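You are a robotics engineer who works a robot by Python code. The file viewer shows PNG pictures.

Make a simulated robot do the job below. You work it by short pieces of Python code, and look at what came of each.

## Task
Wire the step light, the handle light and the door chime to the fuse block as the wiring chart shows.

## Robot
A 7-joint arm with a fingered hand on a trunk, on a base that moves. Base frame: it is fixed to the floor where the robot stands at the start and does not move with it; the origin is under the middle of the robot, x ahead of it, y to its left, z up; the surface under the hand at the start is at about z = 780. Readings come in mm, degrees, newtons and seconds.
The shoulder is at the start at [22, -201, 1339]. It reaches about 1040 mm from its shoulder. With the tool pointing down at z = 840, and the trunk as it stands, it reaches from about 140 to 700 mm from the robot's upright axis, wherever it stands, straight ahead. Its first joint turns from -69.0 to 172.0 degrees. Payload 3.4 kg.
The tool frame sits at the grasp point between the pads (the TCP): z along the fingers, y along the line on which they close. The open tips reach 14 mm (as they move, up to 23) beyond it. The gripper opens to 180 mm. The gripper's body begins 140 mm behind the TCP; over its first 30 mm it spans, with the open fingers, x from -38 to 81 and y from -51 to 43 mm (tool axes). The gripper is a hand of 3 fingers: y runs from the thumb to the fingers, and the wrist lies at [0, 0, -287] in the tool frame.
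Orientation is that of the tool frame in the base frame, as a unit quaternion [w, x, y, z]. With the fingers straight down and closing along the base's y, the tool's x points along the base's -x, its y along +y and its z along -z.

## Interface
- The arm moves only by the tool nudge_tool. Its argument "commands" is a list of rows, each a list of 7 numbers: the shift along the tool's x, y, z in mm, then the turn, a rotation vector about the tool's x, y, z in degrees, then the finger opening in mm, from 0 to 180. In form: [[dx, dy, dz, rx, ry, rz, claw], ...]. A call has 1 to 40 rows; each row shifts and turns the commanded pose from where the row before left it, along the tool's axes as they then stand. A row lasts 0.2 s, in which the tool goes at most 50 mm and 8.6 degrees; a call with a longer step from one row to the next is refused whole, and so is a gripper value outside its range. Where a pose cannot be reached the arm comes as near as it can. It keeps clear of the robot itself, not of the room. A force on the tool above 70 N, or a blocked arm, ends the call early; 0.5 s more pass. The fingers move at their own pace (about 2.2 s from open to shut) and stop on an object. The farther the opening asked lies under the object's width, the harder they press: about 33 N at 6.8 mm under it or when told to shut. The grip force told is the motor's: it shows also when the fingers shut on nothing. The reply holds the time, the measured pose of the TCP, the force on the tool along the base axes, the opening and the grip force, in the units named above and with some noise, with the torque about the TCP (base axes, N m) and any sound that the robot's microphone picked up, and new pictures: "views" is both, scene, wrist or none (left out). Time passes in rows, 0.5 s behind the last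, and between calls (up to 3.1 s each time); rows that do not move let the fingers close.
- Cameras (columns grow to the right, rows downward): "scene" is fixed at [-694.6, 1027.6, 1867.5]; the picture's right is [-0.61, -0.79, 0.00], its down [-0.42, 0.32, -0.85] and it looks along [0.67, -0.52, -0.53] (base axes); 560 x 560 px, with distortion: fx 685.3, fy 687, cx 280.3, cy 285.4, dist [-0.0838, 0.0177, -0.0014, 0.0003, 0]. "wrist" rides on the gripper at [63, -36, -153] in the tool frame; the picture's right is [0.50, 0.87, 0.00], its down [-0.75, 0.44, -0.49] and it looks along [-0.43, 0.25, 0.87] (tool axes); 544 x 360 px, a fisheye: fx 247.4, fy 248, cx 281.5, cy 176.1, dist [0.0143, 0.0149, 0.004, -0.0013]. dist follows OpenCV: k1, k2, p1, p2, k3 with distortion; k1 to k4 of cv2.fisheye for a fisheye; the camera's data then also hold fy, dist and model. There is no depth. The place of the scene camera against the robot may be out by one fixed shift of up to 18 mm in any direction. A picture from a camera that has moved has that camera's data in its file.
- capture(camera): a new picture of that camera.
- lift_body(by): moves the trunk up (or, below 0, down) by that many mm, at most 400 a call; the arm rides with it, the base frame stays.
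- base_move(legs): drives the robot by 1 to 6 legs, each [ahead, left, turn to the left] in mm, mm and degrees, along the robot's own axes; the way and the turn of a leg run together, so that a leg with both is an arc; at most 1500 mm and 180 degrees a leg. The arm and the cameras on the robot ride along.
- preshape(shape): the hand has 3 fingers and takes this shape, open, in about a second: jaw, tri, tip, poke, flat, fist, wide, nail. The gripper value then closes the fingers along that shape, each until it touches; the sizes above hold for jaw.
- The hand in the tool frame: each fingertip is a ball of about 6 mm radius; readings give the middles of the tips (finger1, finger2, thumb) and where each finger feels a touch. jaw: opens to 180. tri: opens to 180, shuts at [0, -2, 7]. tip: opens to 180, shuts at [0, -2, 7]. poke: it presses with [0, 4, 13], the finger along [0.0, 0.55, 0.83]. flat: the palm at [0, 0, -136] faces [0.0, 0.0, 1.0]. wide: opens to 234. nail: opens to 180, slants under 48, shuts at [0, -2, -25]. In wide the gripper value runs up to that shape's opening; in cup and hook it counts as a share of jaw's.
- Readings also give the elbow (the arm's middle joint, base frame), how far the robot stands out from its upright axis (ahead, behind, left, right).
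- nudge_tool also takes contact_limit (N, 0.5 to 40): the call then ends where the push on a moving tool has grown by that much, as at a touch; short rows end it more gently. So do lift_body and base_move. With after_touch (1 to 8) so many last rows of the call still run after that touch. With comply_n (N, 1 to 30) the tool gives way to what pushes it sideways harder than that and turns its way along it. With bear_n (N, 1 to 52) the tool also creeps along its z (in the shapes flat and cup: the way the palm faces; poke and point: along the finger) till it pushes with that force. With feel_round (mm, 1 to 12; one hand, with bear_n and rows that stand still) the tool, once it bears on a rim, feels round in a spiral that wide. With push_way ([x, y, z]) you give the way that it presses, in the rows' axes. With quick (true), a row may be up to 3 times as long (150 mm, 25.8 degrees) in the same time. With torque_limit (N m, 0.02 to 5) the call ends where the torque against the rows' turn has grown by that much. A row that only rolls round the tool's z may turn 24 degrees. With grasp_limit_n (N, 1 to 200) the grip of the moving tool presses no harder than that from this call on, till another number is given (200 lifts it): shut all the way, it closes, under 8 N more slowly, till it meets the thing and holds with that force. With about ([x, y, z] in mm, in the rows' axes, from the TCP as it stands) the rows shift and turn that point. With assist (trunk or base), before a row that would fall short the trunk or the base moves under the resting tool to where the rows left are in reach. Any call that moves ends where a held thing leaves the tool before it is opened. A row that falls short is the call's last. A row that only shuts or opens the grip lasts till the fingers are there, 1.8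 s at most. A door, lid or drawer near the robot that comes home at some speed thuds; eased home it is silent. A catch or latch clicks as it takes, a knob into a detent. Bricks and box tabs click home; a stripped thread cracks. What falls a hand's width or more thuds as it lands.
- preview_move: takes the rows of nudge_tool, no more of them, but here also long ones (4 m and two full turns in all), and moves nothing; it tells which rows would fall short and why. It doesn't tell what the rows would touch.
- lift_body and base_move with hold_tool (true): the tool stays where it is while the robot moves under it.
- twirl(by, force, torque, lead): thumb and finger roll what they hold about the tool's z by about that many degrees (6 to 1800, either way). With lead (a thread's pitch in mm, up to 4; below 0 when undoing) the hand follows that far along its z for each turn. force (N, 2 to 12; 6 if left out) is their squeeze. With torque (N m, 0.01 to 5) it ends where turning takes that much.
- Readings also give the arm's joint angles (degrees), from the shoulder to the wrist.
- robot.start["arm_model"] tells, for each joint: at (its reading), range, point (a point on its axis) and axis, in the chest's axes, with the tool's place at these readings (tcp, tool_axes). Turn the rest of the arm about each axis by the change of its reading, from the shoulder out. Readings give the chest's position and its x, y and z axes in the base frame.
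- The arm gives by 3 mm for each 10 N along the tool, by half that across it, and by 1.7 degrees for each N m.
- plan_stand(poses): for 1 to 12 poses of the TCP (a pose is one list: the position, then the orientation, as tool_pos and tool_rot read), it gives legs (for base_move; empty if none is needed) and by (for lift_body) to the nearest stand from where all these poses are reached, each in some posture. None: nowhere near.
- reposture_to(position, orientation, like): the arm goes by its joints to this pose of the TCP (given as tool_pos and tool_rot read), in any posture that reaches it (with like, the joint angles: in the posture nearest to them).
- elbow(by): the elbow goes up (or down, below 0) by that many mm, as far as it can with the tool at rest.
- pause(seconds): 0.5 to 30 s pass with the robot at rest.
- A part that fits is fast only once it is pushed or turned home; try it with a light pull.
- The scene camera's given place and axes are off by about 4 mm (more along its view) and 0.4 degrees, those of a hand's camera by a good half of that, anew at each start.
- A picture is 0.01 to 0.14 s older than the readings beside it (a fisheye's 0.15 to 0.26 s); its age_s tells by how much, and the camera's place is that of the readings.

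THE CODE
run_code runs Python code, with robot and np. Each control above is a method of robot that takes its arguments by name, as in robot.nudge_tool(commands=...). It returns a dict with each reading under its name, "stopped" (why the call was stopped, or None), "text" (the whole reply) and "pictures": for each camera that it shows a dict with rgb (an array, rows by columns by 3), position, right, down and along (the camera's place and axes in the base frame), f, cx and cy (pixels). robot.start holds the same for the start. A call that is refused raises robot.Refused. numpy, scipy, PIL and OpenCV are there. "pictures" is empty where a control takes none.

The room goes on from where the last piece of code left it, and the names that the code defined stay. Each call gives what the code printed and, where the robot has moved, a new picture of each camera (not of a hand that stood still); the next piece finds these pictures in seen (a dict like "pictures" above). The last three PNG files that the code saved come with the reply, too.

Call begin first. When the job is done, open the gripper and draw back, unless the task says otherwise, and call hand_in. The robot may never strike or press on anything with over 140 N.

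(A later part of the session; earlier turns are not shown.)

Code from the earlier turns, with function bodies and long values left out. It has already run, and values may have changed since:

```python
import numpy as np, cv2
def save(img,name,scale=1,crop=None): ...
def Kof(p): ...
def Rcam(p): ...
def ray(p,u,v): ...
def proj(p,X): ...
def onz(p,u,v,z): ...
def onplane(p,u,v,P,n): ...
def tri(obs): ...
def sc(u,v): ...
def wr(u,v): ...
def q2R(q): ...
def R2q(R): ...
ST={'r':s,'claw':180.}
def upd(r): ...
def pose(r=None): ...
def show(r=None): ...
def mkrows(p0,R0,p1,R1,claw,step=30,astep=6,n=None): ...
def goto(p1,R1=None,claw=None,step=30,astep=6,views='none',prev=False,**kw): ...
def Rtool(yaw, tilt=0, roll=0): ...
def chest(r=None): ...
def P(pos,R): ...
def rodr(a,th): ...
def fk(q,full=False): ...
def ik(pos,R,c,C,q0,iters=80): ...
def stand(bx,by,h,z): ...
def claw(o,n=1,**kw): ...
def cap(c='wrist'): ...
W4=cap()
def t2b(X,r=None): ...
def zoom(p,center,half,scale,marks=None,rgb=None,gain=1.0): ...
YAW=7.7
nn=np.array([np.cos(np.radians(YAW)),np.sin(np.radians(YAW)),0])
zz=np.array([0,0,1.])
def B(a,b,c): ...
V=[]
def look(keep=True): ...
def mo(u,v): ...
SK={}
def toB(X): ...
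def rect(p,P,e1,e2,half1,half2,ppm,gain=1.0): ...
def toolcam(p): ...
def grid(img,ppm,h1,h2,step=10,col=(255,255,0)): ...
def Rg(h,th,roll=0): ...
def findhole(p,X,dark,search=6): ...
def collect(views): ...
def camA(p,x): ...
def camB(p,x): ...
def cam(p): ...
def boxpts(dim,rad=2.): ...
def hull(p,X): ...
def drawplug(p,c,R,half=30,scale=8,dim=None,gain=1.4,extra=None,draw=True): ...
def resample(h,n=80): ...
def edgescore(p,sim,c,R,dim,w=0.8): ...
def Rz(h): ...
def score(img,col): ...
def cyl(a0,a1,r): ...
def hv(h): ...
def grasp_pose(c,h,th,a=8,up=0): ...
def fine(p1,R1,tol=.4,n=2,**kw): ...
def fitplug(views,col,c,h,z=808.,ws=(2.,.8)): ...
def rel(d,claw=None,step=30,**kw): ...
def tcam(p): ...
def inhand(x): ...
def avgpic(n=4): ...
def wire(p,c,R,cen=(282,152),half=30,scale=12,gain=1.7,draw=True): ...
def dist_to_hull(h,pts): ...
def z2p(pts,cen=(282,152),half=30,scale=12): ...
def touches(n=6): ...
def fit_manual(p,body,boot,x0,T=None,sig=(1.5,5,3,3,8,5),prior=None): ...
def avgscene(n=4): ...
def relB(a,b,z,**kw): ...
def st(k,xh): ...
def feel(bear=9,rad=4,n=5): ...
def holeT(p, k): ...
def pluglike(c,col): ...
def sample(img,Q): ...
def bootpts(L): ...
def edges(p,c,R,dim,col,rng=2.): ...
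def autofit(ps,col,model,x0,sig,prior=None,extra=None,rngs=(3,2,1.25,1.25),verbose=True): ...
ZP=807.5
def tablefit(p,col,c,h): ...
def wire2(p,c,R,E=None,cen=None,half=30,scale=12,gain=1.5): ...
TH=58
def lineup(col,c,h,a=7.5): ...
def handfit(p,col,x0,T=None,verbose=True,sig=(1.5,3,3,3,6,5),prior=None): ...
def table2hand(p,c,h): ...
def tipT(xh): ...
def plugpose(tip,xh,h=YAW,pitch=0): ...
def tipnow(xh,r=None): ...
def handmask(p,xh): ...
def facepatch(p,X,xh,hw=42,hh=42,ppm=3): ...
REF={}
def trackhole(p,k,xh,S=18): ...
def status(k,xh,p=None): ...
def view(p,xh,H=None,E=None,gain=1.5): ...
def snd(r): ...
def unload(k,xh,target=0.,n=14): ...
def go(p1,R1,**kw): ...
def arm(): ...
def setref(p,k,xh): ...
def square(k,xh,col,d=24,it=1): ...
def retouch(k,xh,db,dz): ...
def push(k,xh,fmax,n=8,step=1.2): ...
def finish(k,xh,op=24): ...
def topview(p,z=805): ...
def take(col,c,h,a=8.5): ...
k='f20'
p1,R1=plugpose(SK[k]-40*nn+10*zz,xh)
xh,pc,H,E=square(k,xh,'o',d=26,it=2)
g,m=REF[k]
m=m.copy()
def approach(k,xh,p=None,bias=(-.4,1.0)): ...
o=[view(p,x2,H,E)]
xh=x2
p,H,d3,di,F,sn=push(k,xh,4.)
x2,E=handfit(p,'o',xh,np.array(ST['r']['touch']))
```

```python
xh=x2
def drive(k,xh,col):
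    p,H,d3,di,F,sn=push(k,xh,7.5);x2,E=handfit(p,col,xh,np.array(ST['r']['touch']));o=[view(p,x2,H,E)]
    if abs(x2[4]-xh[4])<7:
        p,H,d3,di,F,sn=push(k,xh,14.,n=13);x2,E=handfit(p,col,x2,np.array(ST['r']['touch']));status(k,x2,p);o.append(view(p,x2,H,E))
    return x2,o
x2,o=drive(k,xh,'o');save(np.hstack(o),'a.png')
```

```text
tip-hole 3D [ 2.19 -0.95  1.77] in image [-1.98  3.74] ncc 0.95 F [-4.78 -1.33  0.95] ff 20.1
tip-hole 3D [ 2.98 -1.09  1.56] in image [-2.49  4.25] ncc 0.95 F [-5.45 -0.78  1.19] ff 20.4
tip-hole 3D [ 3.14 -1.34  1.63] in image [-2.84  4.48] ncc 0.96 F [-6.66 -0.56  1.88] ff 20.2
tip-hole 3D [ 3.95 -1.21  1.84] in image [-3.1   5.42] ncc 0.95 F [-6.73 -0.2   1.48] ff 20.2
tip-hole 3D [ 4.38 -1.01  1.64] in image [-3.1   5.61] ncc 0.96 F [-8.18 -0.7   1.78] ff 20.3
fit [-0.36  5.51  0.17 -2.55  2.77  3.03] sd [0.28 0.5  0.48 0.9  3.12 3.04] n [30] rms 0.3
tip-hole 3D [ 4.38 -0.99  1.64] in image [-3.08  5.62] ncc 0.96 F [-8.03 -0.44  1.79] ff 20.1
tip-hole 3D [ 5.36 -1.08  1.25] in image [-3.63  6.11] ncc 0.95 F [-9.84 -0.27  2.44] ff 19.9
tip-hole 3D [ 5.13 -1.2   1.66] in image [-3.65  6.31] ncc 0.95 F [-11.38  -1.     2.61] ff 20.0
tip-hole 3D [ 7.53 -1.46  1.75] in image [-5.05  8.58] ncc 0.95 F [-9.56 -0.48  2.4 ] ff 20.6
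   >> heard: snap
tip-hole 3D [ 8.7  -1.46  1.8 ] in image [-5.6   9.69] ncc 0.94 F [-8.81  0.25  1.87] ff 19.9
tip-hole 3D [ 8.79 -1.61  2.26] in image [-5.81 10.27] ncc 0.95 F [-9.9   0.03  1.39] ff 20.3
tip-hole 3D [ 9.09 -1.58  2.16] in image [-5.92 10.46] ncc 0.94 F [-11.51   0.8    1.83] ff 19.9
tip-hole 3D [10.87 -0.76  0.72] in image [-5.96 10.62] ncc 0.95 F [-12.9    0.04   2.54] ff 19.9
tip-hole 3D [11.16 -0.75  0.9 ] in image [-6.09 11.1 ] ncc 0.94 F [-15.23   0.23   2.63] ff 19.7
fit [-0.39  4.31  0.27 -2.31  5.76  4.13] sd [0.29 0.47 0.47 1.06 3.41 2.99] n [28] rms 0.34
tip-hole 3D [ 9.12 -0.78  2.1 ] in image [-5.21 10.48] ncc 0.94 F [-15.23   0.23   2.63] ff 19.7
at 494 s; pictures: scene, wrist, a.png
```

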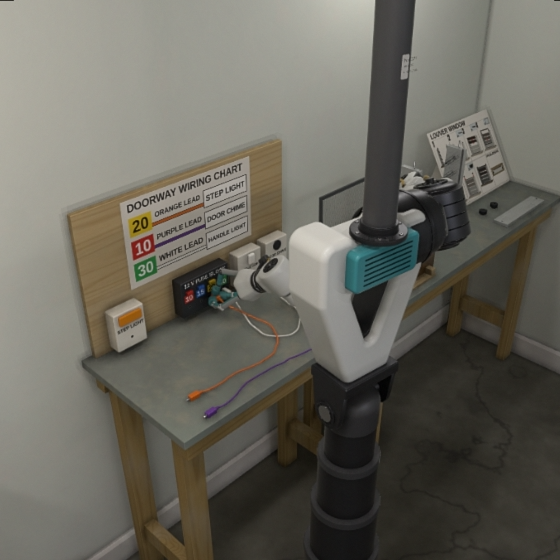

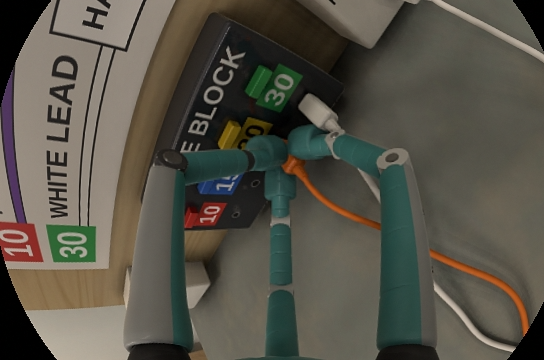

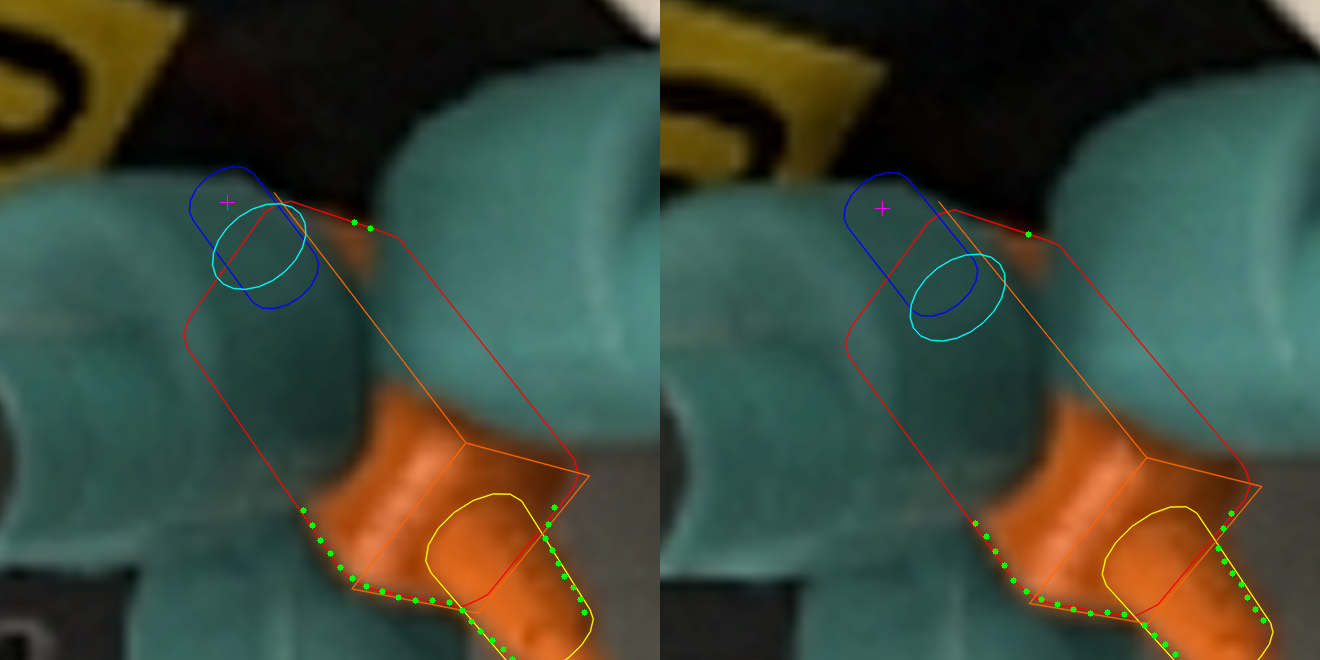

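```python
o=finish(k,x2,22);save(np.hstack(o),'a.png')
```

```text
tip-hole 3D [ 9.22 -0.73  2.04] in image [-5.21 10.51] ncc 0.94 F [-15.83  -0.17   2.21] ff 19.7
tip-hole 3D [ 8.83 -0.72  2.04] in image [-5.   10.14] ncc 0.94 F [-11.04  -0.44   0.94] ff 20.0
tip-hole 3D [ 7.41 -1.18  2.68] in image [-4.75  9.42] ncc 0.94 F [-5.51 -0.03 -0.45] ff 20.2
tip-hole 3D [ 6.67 -1.49  2.7 ] in image [-4.7   8.76] ncc 0.94 F [-0.21  1.66 -2.11] ff 20.0
tip-hole 3D [ 6.36 -1.71  2.78] in image [-4.75  8.52] ncc 0.95 F [ 1.67  2.08 -2.58] ff 19.8
tip-hole 3D [ 5.79 -1.8   2.75] in image [-4.57  7.97] ncc 0.96 F [ 2.97  1.53 -1.28] ff 20.2
tip-hole 3D [ 5.9 -1.7  2.5] in image [-4.52  7.83] ncc 0.96 F [ 1.17  0.67 -0.33] ff 19.9
t 504.3 pos [657.4, 194.3, 855.9] rot [-0.359, 0.667, -0.576, 0.309] F [0.6, 0.8, 0.9] T [0.02, -0.02, -0.03] open 24.5 ff 0.1 stopped None J [66.8, 44.2, -117.6, 95.9, -16.2, -46.2, -64.9]
   mean force [0.1, 0.07, 0.65]
at 508 s; pictures: scene, wrist, a.png
```

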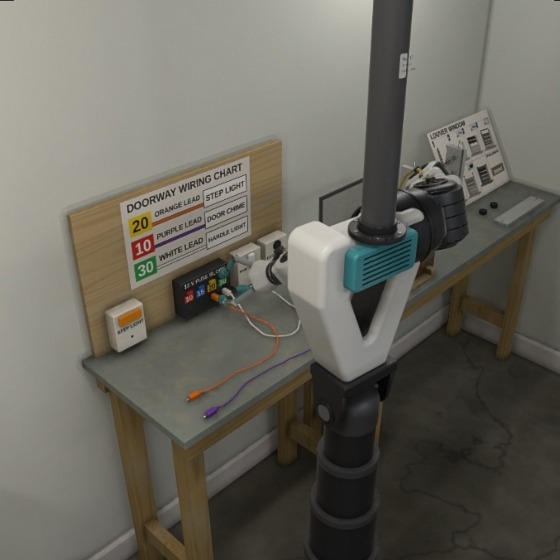

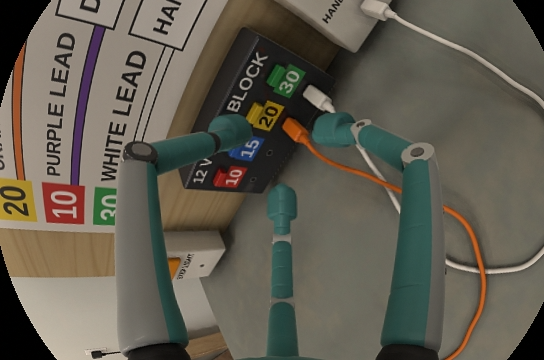

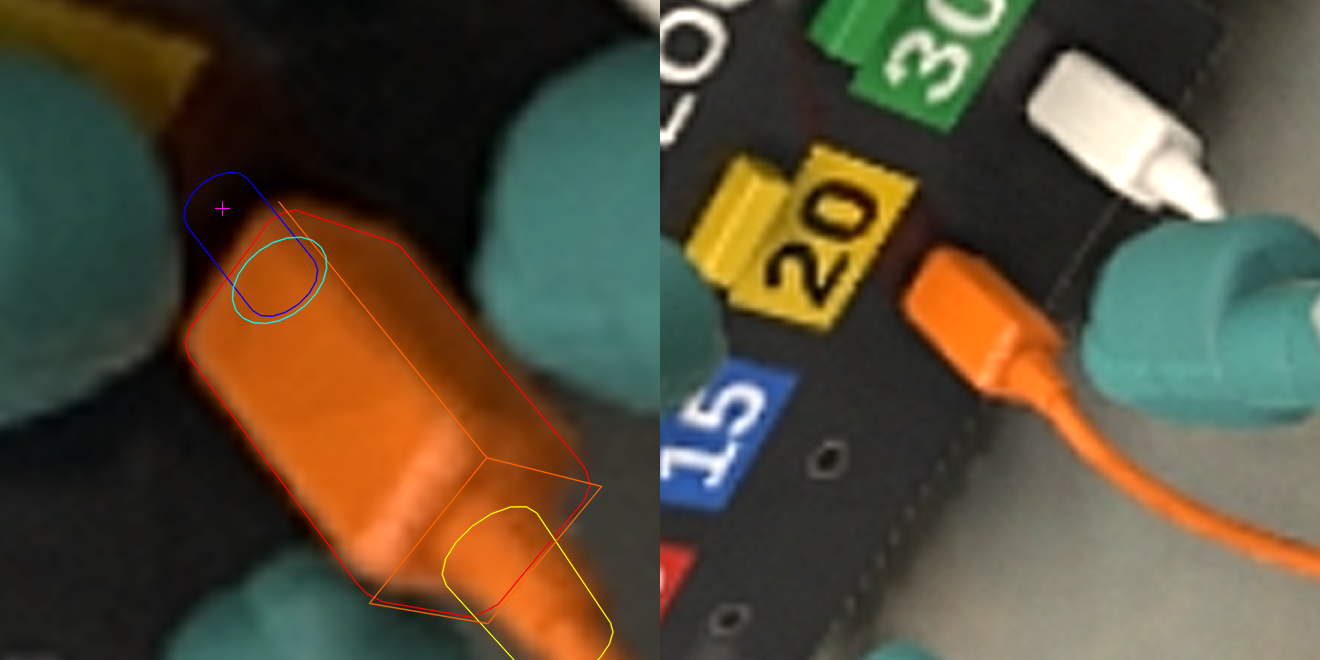

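```python
c0=onz(cam(V[1]),(1517+.5)/1.4-544,75/1.4,ZP);print(c0)
c0=onz(W4 if 'tp' not in W4 else cam(W4),435,92,ZP);print(c0)
go(B(-150,300,70),Rg(45,TH),claw=60,step=20,astep=4);show();arm()
oL=np.array([390,440,ZP]);p1,R1=grasp_pose(oL,92,TH,up=40);r=go(p1,R1,claw=60,step=15,astep=4);show();arm()
p=look()
```

```text
[396.86 428.96 807.5 ]
[389.73 444.34 807.5 ]
t 511.0 pos [515.7, 330.3, 913.6] rot [-0.447, 0.808, -0.335, 0.186] F [0.6, -0.3, 0.5] T [-0.01, 0.0, -0.02] open 59.2 ff 0.1 stopped None J [71.9, 51.7, -121.6, 112.7, -31.9, -25.7, -74.9]
   joints allow a turn about the tool's z of [360.0, -130.0]
elbow,mid,wrist,forearm end (a,b,z): [(-492, -124, 1236), (-436, -58, 1156), (-346, 159, 1070), (-362, 124, 1016)]
t 514.1 pos [389.6, 432.2, 858.9] rot [-0.485, 0.874, 0.014, -0.007] F [0.9, 0.1, 0.7] T [0.0, 0.03, -0.02] open 59.2 ff 0.1 stopped None J [52.6, 43.6, -97.7, 94.0, -46.9, 26.1, -92.5]
   joints allow a turn about the tool's z of [360.0, -90.0]
elbow,mid,wrist,forearm end (a,b,z): [(-493, -81, 1147), (-418, -24, 1076), (-288, 180, 1013), (-294, 145, 957)]
at 515 s; pictures: scene, wrist
```

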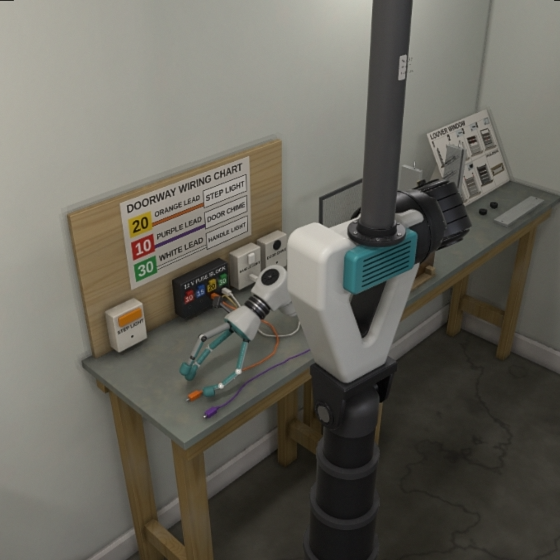

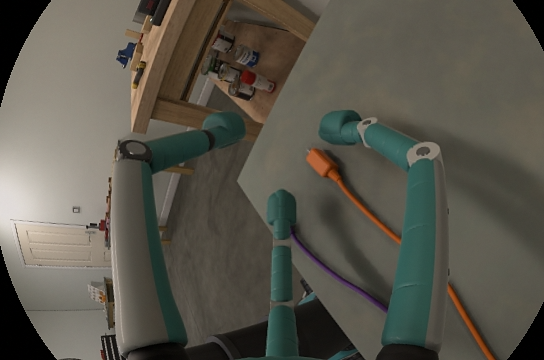

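```python
c0=onz(cam(p),321,163,ZP);oL,hO,E=tablefit(p,'o',c0,92);print(oL,hO)
p1,R1=grasp_pose(oL,hO,TH,up=24);go(p1,R1,claw=55,step=8,astep=3);p=look();oL,hO,E=tablefit(p,'o',oL,hO);print(oL,hO);arm()
xh,o=take('o',oL,hO,a=8.)
save(np.hstack(o),'a.png',.75)
```

```text
fit [389.7  440.79  94.82] sd [0.07 0.14 0.38] n [75] rms 0.29
[389.7  440.79 807.5 ] 94.81735587623135
fit [389.9  441.38  94.94] sd [0.07 0.15 0.37] n [72] rms 0.3
[389.9  441.38 807.5 ] 94.94341118130086
elbow,mid,wrist,forearm end (a,b,z): [(-488, -69, 1135), (-412, -17, 1062), (-273, 179, 994), (-282, 145, 939)]
STOPPED stopped in row 17: the force on the tool changed by as much as was asked; the commanded pose now lies on the row's line, as far along as the tool got
t 522.9 pos [390.3, 432.4, 819.7] rot [-0.484, 0.874, 0.037, -0.024] F [-0.7, 0.5, 3.0] T [0.0, -0.04, 0.02] open 25.3 ff 0.1 stopped None J [48.3, 40.0, -95.2, 86.0, -44.7, 31.5, -99.5]
   mean force [-0.68, -0.13, 2.45]
   touch [[24.4, 16.5, 7.5], [-25.1, 18.6, 8.1], None]
fit [390.13 440.08  94.59] sd [0.08 0.15 0.37] n [68] rms 0.44
before closing [-0.58  5.24 -1.94 -0.46  0.03 -0.35] tips [[ -6.67 -16.57   0.47]
 [ -6.4   17.23   0.22]
 [  8.21   0.5   24.2 ]]
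t 528.0 pos [390.5, 434.0, 814.1] rot [-0.484, 0.874, 0.036, -0.024] F [-0.6, 1.2, 0.5] T [-0.01, -0.02, 0.03] open 15.2 ff 19.9 stopped None J [47.9, 39.7, -95.0, 85.5, -44.6, 31.5, -99.9]
   mean force [0.19, 0.33, 0.1]
   touch [[7.5, 3.2, 6.2], [-7.2, 4.0, 5.9], [0.3, -1.8, 5.2]]
fit [-0.37  6.46  1.76 -2.07  0.75 -0.62] sd [0.26 0.49 0.46 0.76 1.57 1.72] n [28] rms 0.47
fit [-0.28  6.53  1.74 -2.71  1.43  2.82] sd [0.24 0.43 0.46 0.75 2.4  2.35] n [37] rms 0.42
touch in plug frame [[-5.55 -7.    2.62]
 [-6.33  7.29  1.55]
 [-2.75  0.15  7.18]] 19.5
at 535 s; pictures: scene, wrist, a.png
```

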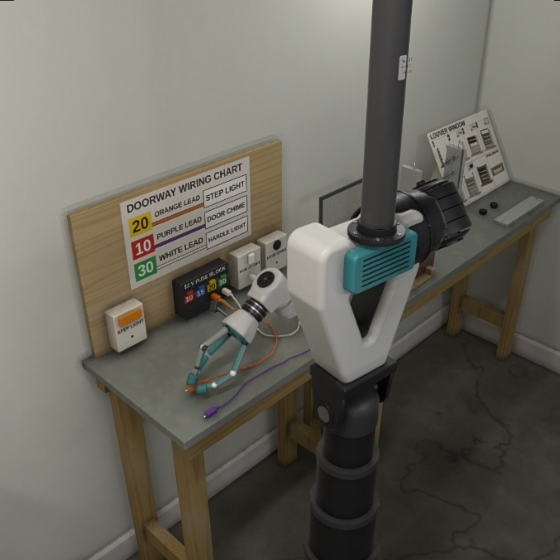

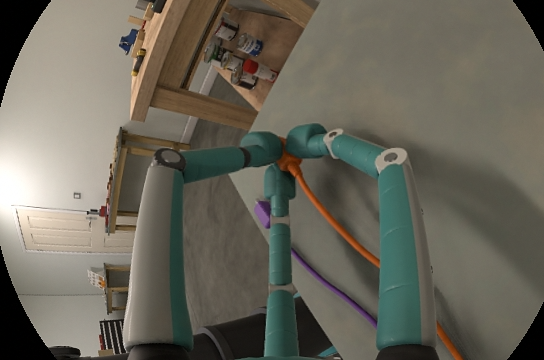

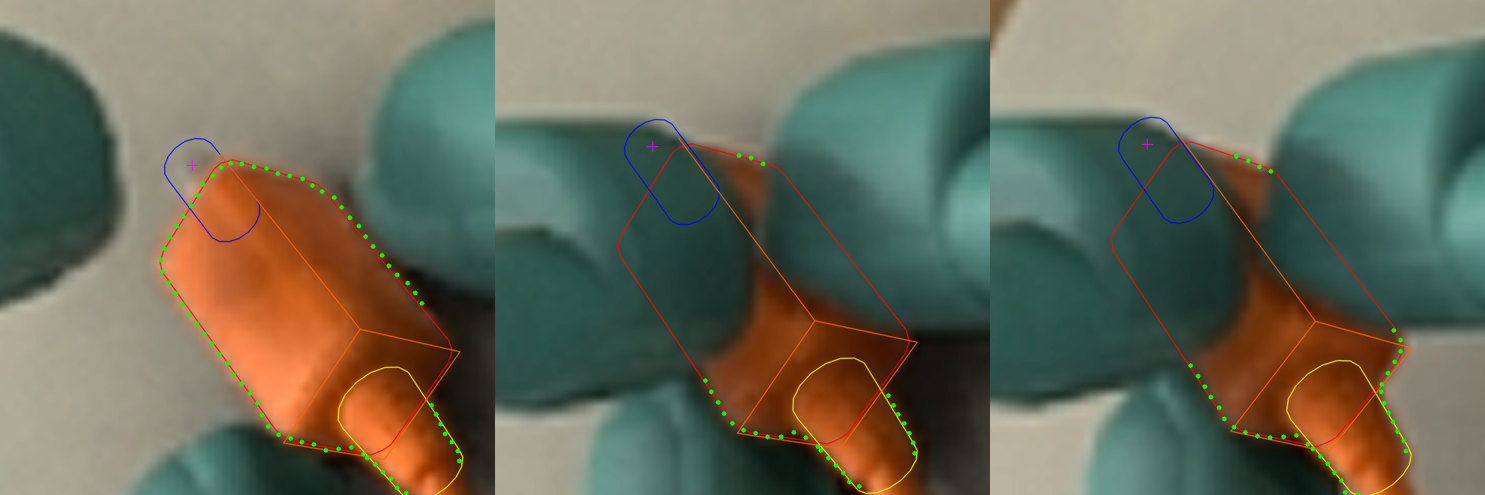

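```python
k='step'
go(B(-170,415,15),Rg(70,TH),step=10,astep=3)
go(B(-100,412,15),Rg(30,TH),step=10,astep=3);show();arm()
p1,R1=plugpose(SK[k]-40*nn+4*zz,xh);go(p1,R1,step=6,astep=3)
xh,pc,H,E=square(k,xh,'o',d=26,it=2);print(xh,toB(H)-toB(SK[k]));show();arm()
save(np.hstack([view(pc,xh,H,E),zoom(pc,(275,140),66,5,gain=1.5,marks=proj(cam(pc),H))]),'a.png')
save(np.clip(REF[k][0]*150+128,0,255).astype(np.uint8),'b.png',2)
```

```text
t 540.4 pos [551.1, 449.7, 860.6] rot [-0.418, 0.758, -0.439, 0.24] F [0.6, 0.3, 0.5] T [0.02, -0.01, 0.0] open 12.5 ff 20.4 stopped None J [66.6, 25.5, -122.5, 101.6, -18.0, -52.7, -70.3]
   touch [[6.5, 3.9, 6.2], [-6.8, 4.2, 5.9], [0.2, -1.9, 7.3]]
   joints allow a turn about the tool's z of [260.0, -130.0]
elbow,mid,wrist,forearm end (a,b,z): [(-392, 9, 1174), (-361, 91, 1095), (-325, 326, 1014), (-347, 292, 962)]
fit [-0.4   6.6   0.96 -2.6  -2.55  3.99] sd [0.29 0.56 0.47 0.89 2.7  2.87] n [30] rms 0.28
fit [-0.44  6.49  1.24 -2.66 -1.73  4.31] sd [0.28 0.56 0.47 0.85 2.77 2.89] n [31] rms 0.35
[-0.41  6.52  1.23 -2.65 -1.53  4.06] [ 0.   -0.43 -0.28]
t 551.3 pos [587.2, 456.9, 852.2] rot [-0.378, 0.671, -0.556, 0.314] F [-0.5, 0.2, 0.4] T [0.01, 0.01, -0.02] open 12.6 ff 20.3 stopped None J [61.9, 14.5, -117.8, 93.5, -8.5, -71.4, -66.8]
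   mean force [-0.27, 0.18, -0.24]
   touch [[7.6, 4.4, 5.8], [-7.3, 3.3, 5.4], [0.2, -3.6, 6.3]]
elbow,mid,wrist,forearm end (a,b,z): [(-378, 79, 1140), (-348, 168, 1069), (-310, 407, 1003), (-340, 379, 951)]
at 551 s; pictures: scene, wrist, a.png, b.png
```

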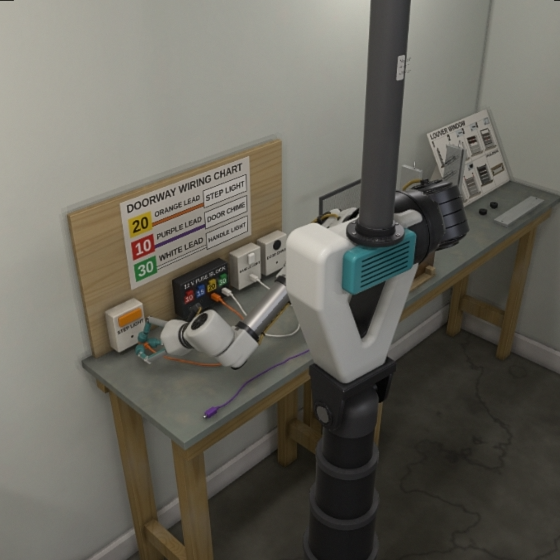

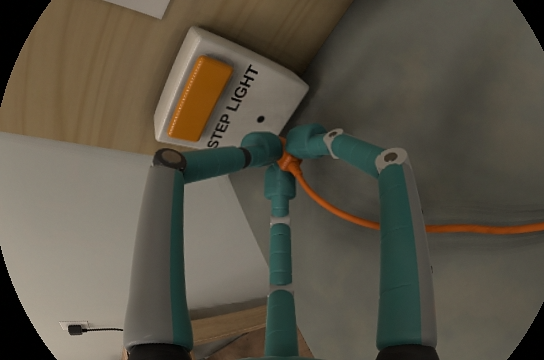

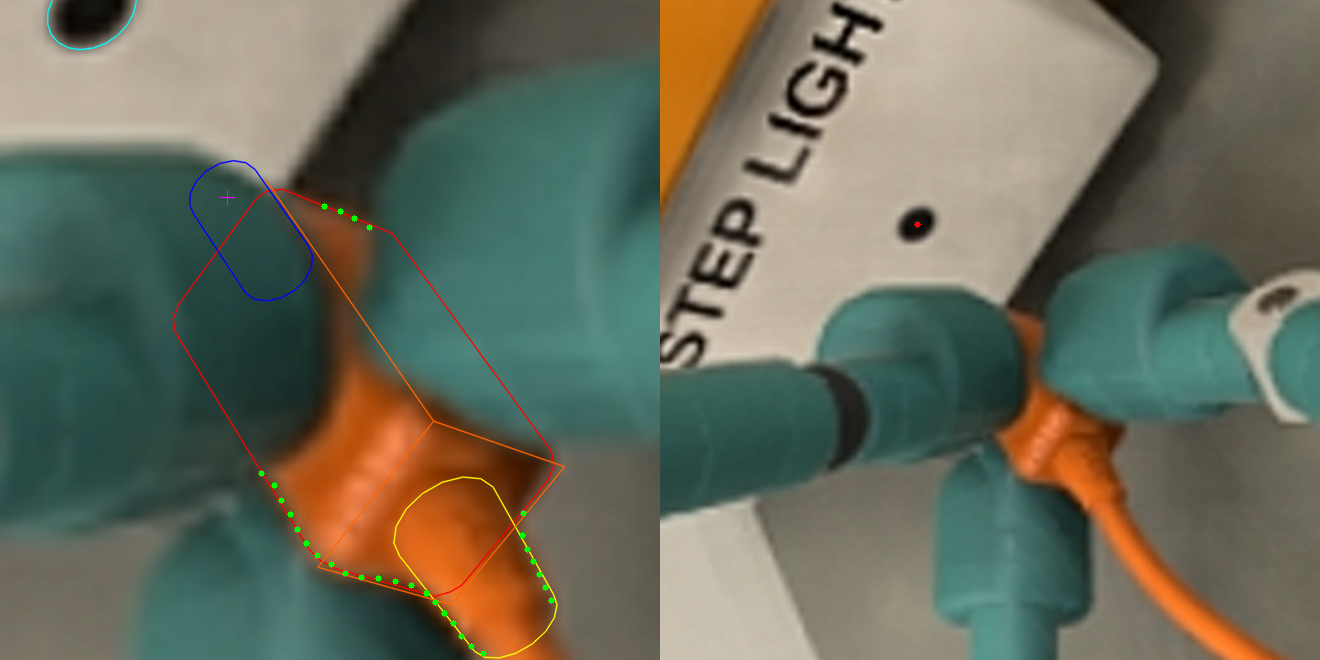

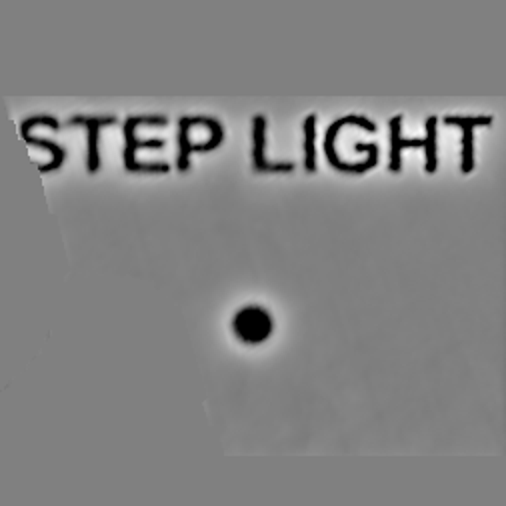

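```python
o=approach(k,xh,pc);save(np.hstack(o),'a.png')
```

```text
tip-hole 3D [-25.67  -0.24  -0.64] in image [ 12.59 -22.47] ncc 0.99 F [-0.24  0.21 -0.24] ff 20.3
tip-hole 3D [-4.12  0.2   0.84] in image [ 2.26 -2.66] ncc 0.93 F [ 0.08  0.18 -0.55] ff 20.5
STOPPED stopped in row 13: the force on the tool changed by as much as was asked; the commanded pose now lies on the row's line, as far along as the tool got
tip-hole 3D [ 0.02 -0.21  2.48] in image [-0.22  2.5 ] ncc 0.93 F [-0.62 -1.65  0.85] ff 19.6
at 557 s; pictures: scene, wrist, a.png
```

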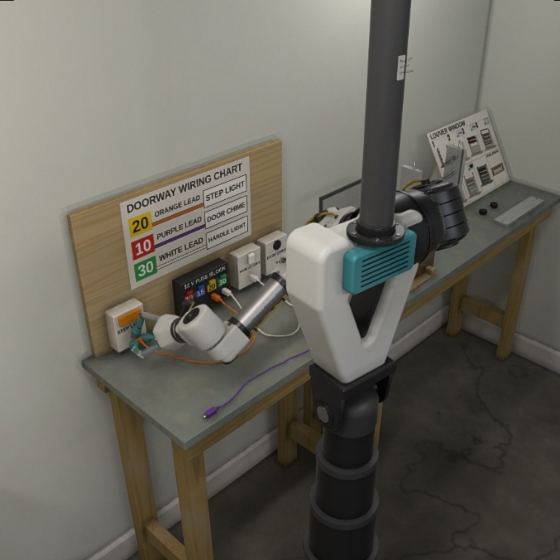

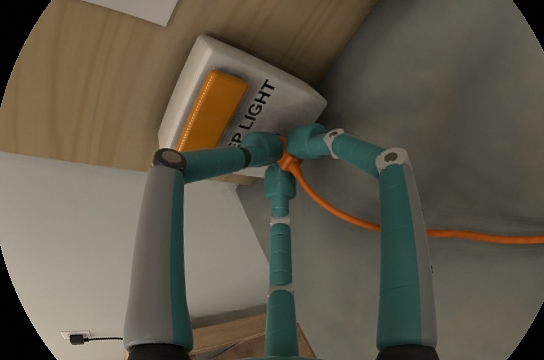

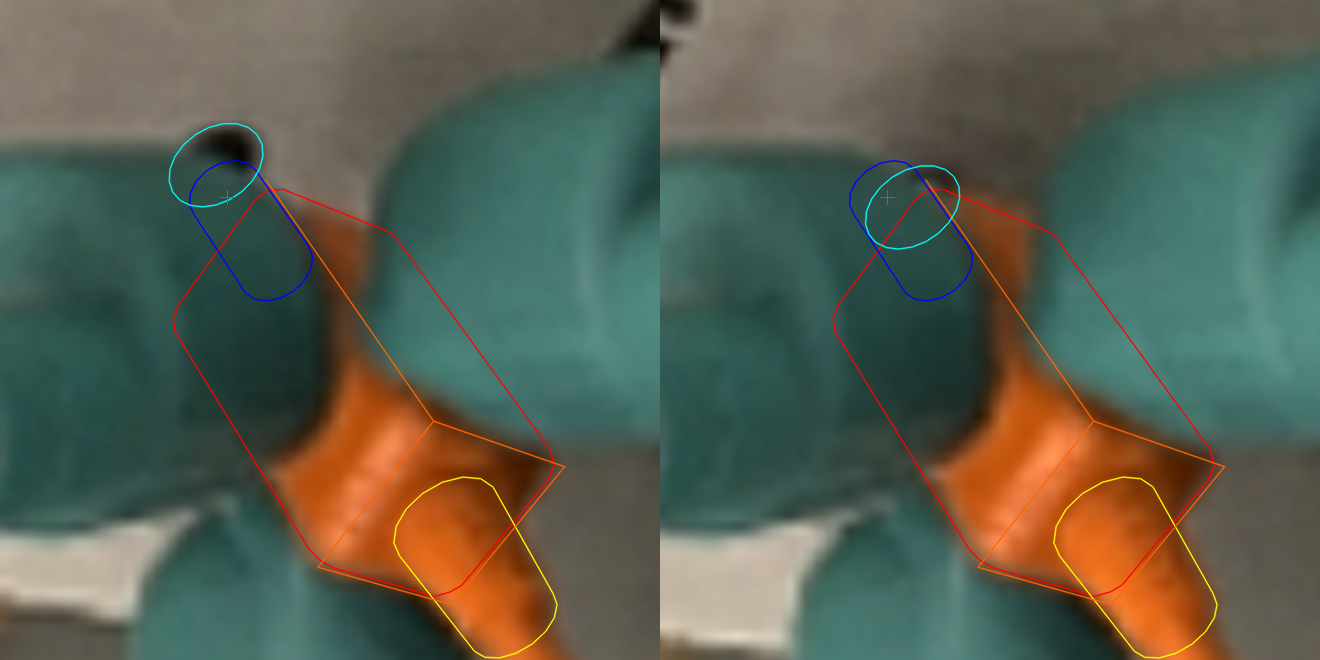

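```python
relB(0,-1.3,0);p,H,d3,di,F,sn=push(k,xh,4.)
x2,o=drive(k,xh,'o');save(np.hstack(o),'a.png')
```

```text
tip-hole 3D [ 0.05 -0.46  2.48] in image [-0.48  2.53] ncc 0.95 F [ 0.14 -1.35 -0.04] ff 19.8
tip-hole 3D [ 0.3  -1.17  2.67] in image [-1.32  2.93] ncc 0.95 F [-1.68 -0.15  0.63] ff 20.2
tip-hole 3D [ 0.58 -1.32  2.88] in image [-1.61  3.38] ncc 0.95 F [-2.95  0.33  0.6 ] ff 20.0
tip-hole 3D [ 1.44 -1.02  2.8 ] in image [-1.74  4.02] ncc 0.93 F [-3.55 -0.36  0.91] ff 20.5
tip-hole 3D [ 1.67 -1.21  2.76] in image [-2.05  4.19] ncc 0.93 F [-5.31 -0.42  1.52] ff 20.0
tip-hole 3D [ 1.67 -1.23  2.79] in image [-2.07  4.22] ncc 0.93 F [-4.86  0.35  1.3 ] ff 20.5
tip-hole 3D [ 2.07 -1.18  2.96] in image [-2.21  4.73] ncc 0.93 F [-5.94 -0.27  1.2 ] ff 20.2
tip-hole 3D [ 2.32 -1.6   3.31] in image [-2.77  5.29] ncc 0.93 F [-6.23  0.28  1.68] ff 20.1
tip-hole 3D [ 2.83 -1.46  3.38] in image [-2.88  5.82] ncc 0.93 F [-7.29  0.08  1.1 ] ff 19.7
tip-hole 3D [ 3.5  -1.26  2.99] in image [-3.02  6.01] ncc 0.93 F [-8.79 -0.06  1.68] ff 19.8
fit [-0.24  6.11  0.37 -3.54  0.5   4.6 ] sd [0.27 0.49 0.46 0.85 2.82 2.87] n [35] rms 0.28
tip-hole 3D [ 3.5  -1.24  3.06] in image [-3.    6.07] ncc 0.92 F [-8.78 -0.46  1.93] ff 19.9
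tip-hole 3D [ 4.32 -1.39  2.67] in image [-3.57  6.38] ncc 0.92 F [-10.36  -0.25   2.09] ff 19.7
tip-hole 3D [ 4.63 -1.17  2.76] in image [-3.52  6.75] ncc 0.93 F [-11.31  -0.49   1.71] ff 20.1
tip-hole 3D [ 5.33 -1.07  2.48] in image [-3.78  7.06] ncc 0.92 F [-12.36  -0.44   2.11] ff 20.4
tip-hole 3D [ 5.52 -1.14  2.5 ] in image [-3.94  7.24] ncc 0.91 F [-13.28  -0.64   2.34] ff 19.5
   >> heard: snap
tip-hole 3D [ 8.21 -1.26  2.45] in image [-5.42  9.47] ncc 0.92 F [-10.03   0.73   1.53] ff 20.1
tip-hole 3D [ 8.41 -1.05  2.56] in image [-5.31  9.8 ] ncc 0.91 F [-12.3    0.13   1.5 ] ff 19.9
tip-hole 3D [ 8.83 -1.09  2.37] in image [-5.58  9.94] ncc 0.91 F [-13.93   0.24   1.9 ] ff 19.7
fit [-0.4   4.67  0.3  -3.29  0.45  5.03] sd [0.29 0.57 0.45 0.79 2.8  2.82] n [31] rms 0.32
tip-hole 3D [ 6.99 -1.48  2.14] in image [-5.06  8.23] ncc 0.92 F [-13.93   0.24   1.9 ] ff 19.7
at 578 s; pictures: scene, wrist, a.png
```

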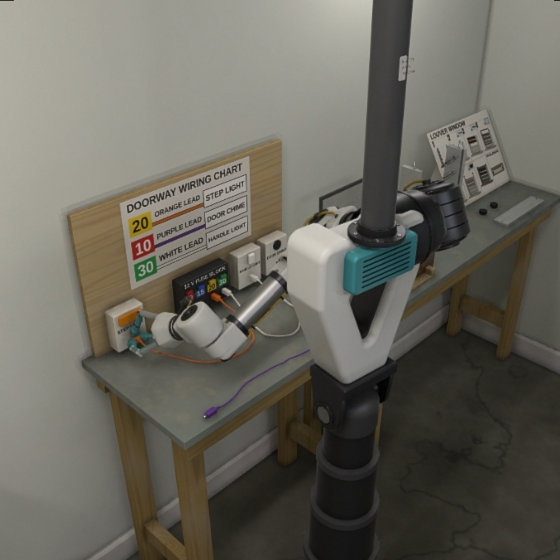

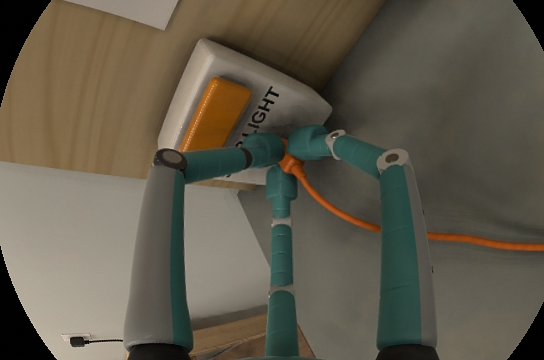

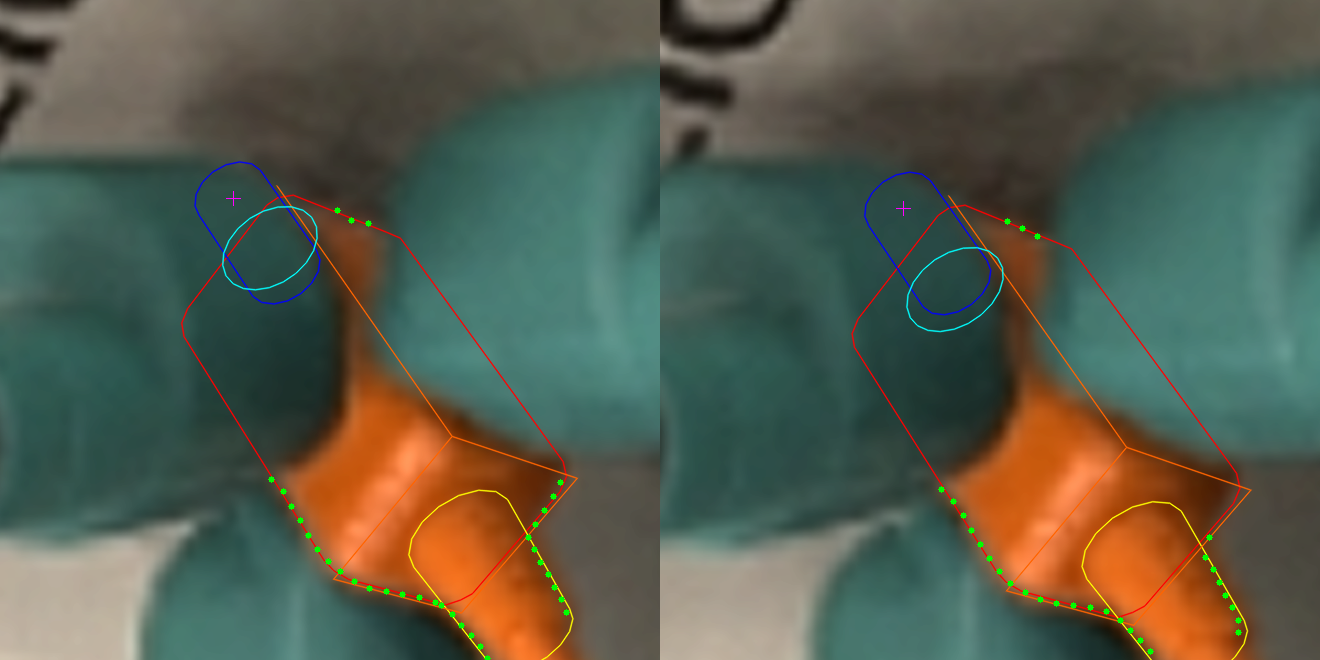

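```python
o=finish(k,x2,24);save(np.hstack(o),'a.png')
go(B(-170,200,120),Rg(YAW,25),claw=150,step=20);p=look();show();save(topview(p),'b.png')
```

```text
tip-hole 3D [ 6.99 -1.51  2.15] in image [-5.09  8.23] ncc 0.92 F [-13.67   0.2    1.58] ff 20.2
tip-hole 3D [ 6.59 -1.51  2.52] in image [-4.85  8.25] ncc 0.91 F [-8.3   0.71 -0.7 ] ff 20.0
tip-hole 3D [ 6.21 -1.56  2.23] in image [-4.7   7.61] ncc 0.91 F [-4.17  0.88  0.37] ff 20.5
tip-hole 3D [ 6.14 -1.37  2.41] in image [-4.47  7.74] ncc 0.91 F [ 1.11  1.34 -1.76] ff 19.8
tip-hole 3D [ 5.97 -1.46  2.22] in image [-4.47  7.35] ncc 0.90 F [ 2.19  1.01 -1.44] ff 20.3
tip-hole 3D [ 5.78 -1.41  2.08] in image [-4.32  7.04] ncc 0.91 F [ 3.4   0.72 -1.12] ff 20.2
tip-hole 3D [ 5.9  -1.31  1.94] in image [-4.28  7.01] ncc 0.92 F [ 1.34  0.36 -0.43] ff 19.8
t 587.2 pos [619.3, 461.6, 855.5] rot [-0.378, 0.67, -0.556, 0.314] F [0.4, 0.3, 0.3] T [-0.01, -0.04, -0.03] open 24.7 ff 0.1 stopped None J [62.7, 13.3, -116.4, 88.5, -6.7, -67.0, -68.0]
   mean force [0.18, 0.26, 0.22]
t 595.0 pos [508.8, 231.2, 965.4] rot [-0.163, 0.737, -0.641, 0.14] F [0.1, -0.1, -0.6] T [0.01, 0.02, -0.01] open 150.2 ff 0.0 stopped None J [84.5, 48.9, -107.9, 130.9, 46.4, -72.0, -95.9]
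   mean force [0.13, 0.07, -0.36]
at 595 s; pictures: scene, wrist, a.png, b.png
```

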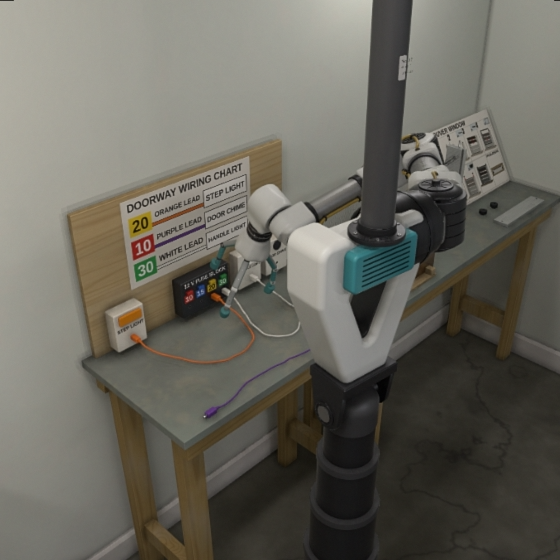

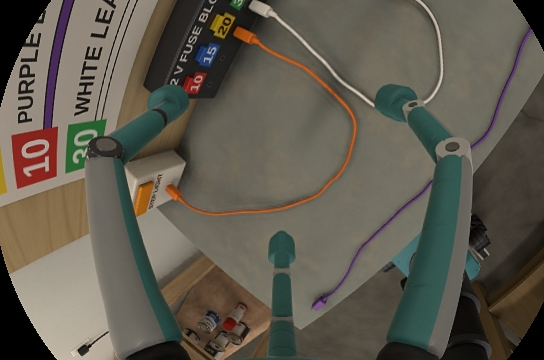

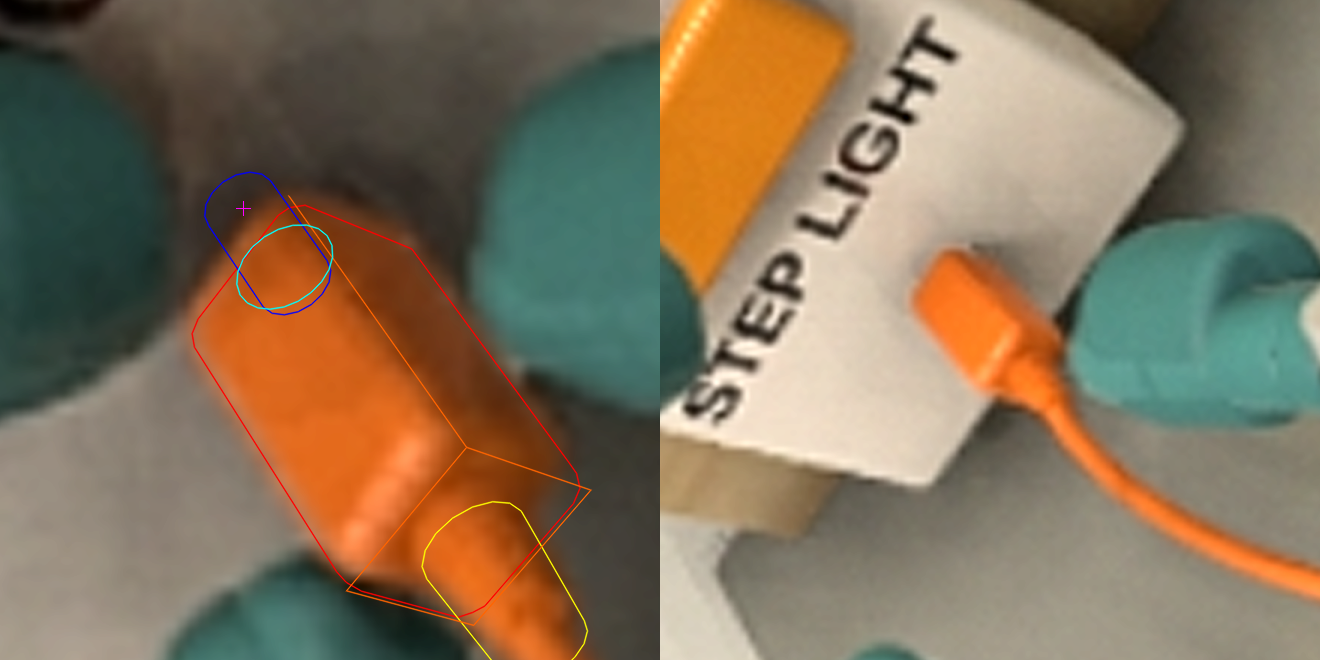

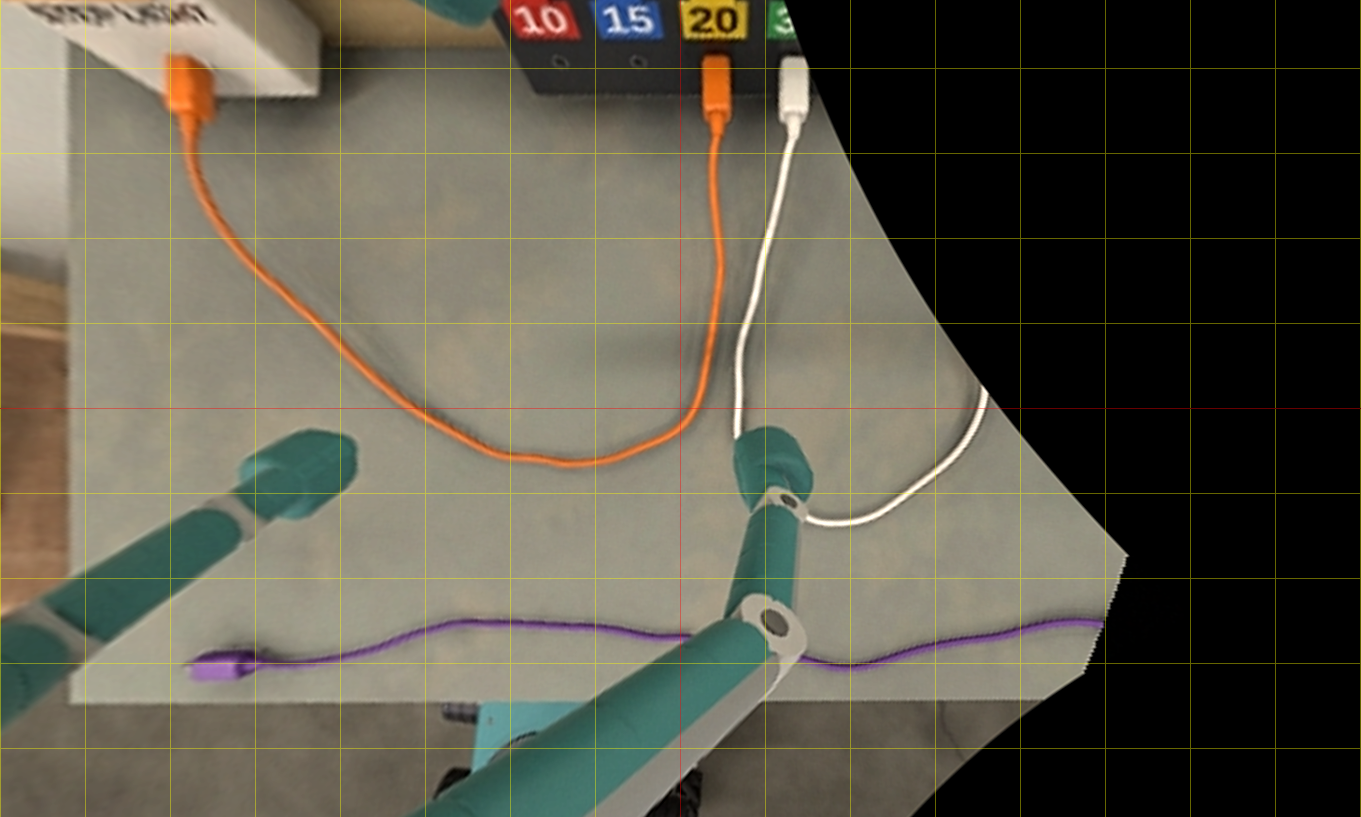

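```python
pv=[q for q in V if abs(q['tp'][0]-526.3)<1.5 and abs(q['tp'][1]+71.6)<2][0]
c0=onz(cam(pv),414,52,ZP);pR,hP,E=tablefit(pv,'p',c0,-85);print(pR,hP,toB(pR));im=wire2(cam(pv),pR,Rz(hP),E)
go(B(-230,20,90),Rg(-35,48),claw=60,step=20);show();arm()
for up in (35,0):
    p1,R1=grasp_pose(pR,hP,TH,up=up);print(goto(p1,R1,prev=True))
save(im,'a.png')
```

```text
fit [414.42 -91.48 -80.4 ] sd [0.06 0.13 0.36] n [75] rms 0.58
[414.42 -91.48 807.5 ] -80.39947751780349 [-306.46 -105.37  -37.5 ]
t 598.0 pos [472.2, 41.8, 935.0] rot [0.187, -0.42, 0.811, -0.363] F [0.4, 0.4, -0.5] T [0.0, -0.02, 0.01] open 59.1 ff 0.0 stopped None J [68.3, 58.2, -114.9, 133.7, 8.9, -97.5, -53.6]
   joints allow a turn about the tool's z of [320.0, -130.0]
elbow,mid,wrist,forearm end (a,b,z): [(-530, -147, 1234), (-487, -55, 1174), (-389, 170, 1128), (-442, 166, 1088)]
every row is in reach
fingertips at the last pose, as now bent (base frame): [[383.0, -85.0, 834.0], [444.0, -75.0, 834.0], [418.0, -108.0, 880.0]]
every row is in reach
fingertips at the last pose, as now bent (base frame): [[383.0, -85.0, 799.0], [444.0, -75.0, 799.0], [418.0, -108.0, 845.0]]
at 598 s; pictures: scene, wrist, a.png
```

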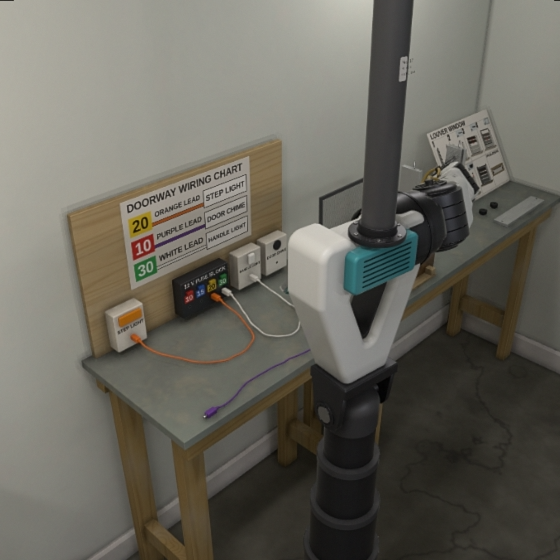

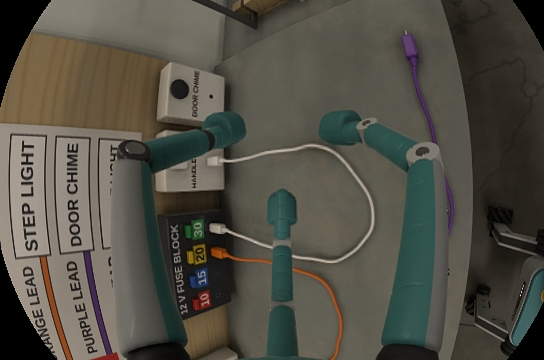

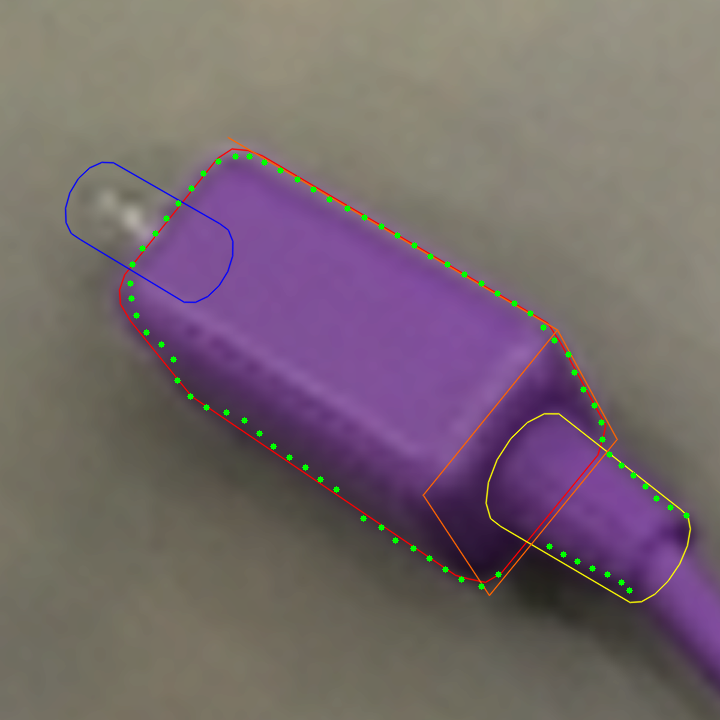

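```python
p1,R1=grasp_pose(pR,hP,TH,up=26);go(p1,R1,claw=55,step=12,astep=3);p=look();show();arm();pR,hP,E=tablefit(p,'p',pR,hP);print(pR,hP)
xh,o=take('p',pR,hP,a=7.5)
save(np.hstack(o),'a.png',.75)
```

```text
t 602.2 pos [413.5, -84.6, 843.6] rot [0.042, -0.075, 0.871, -0.484] F [0.1, -0.8, 0.5] T [-0.03, 0.01, -0.01] open 54.8 ff 0.1 stopped None J [54.2, 48.6, -106.4, 109.2, 25.7, -115.0, -23.0]
   mean force [-0.12, -0.07, -0.3]
elbow,mid,wrist,forearm end (a,b,z): [(-511, -106, 1167), (-455, -33, 1093), (-315, 150, 997), (-377, 162, 975)]
fit [412.29 -93.5  -79.85] sd [0.08 0.13 0.39] n [69] rms 0.34
[412.29 -93.5  807.5 ] -79.85356714746665
STOPPED stopped in row 18: the force on the tool changed by as much as was asked; the commanded pose now lies on the row's line, as far along as the tool got
t 608.6 pos [410.2, -83.3, 819.7] rot [0.044, -0.074, 0.872, -0.481] F [1.1, -0.5, 2.4] T [-0.02, -0.02, 0.04] open 26.1 ff 0.1 stopped None J [52.3, 47.4, -106.9, 105.9, 24.5, -112.4, -22.0]
   mean force [0.12, -1.05, 2.33]
   touch [[24.5, 17.8, 8.0], [-24.2, 18.3, 7.3], None]
fit [411.49 -92.46 -79.26] sd [0.08 0.14 0.36] n [75] rms 0.47
before closing [-0.37  6.85 -1.91  0.87  0.21 -0.32] tips [[ -7.66 -16.52   1.14]
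 [ -8.93  17.21   0.2 ]
 [  6.87   0.43  24.27]]
t 613.8 pos [410.9, -83.9, 814.2] rot [0.043, -0.073, 0.872, -0.481] F [-0.2, -0.1, 2.1] T [-0.03, 0.01, 0.01] open 16.6 ff 19.6 stopped None J [52.0, 47.1, -107.0, 105.3, 24.4, -112.0, -21.9]
   mean force [-0.15, -0.87, 2.19]
   touch [[6.9, 2.8, 5.3], [-7.1, 3.5, 5.1], [-0.5, -2.5, 5.4]]
fit [-0.29  8.06  2.88  0.43  1.61 -0.94] sd [0.24 0.43 0.45 0.69 1.4  1.65] n [30] rms 0.49
fit [-0.31  7.46  1.5  -0.41  2.09 -0.02] sd [0.24 0.44 0.46 0.84 2.07 2.56] n [32] rms 0.28
touch in plug frame [[-7.41 -6.77  2.06]
 [-8.29  7.07  2.26]
 [-3.21  0.06  7.09]] 20.1
at 621 s; pictures: scene, wrist, a.png
```

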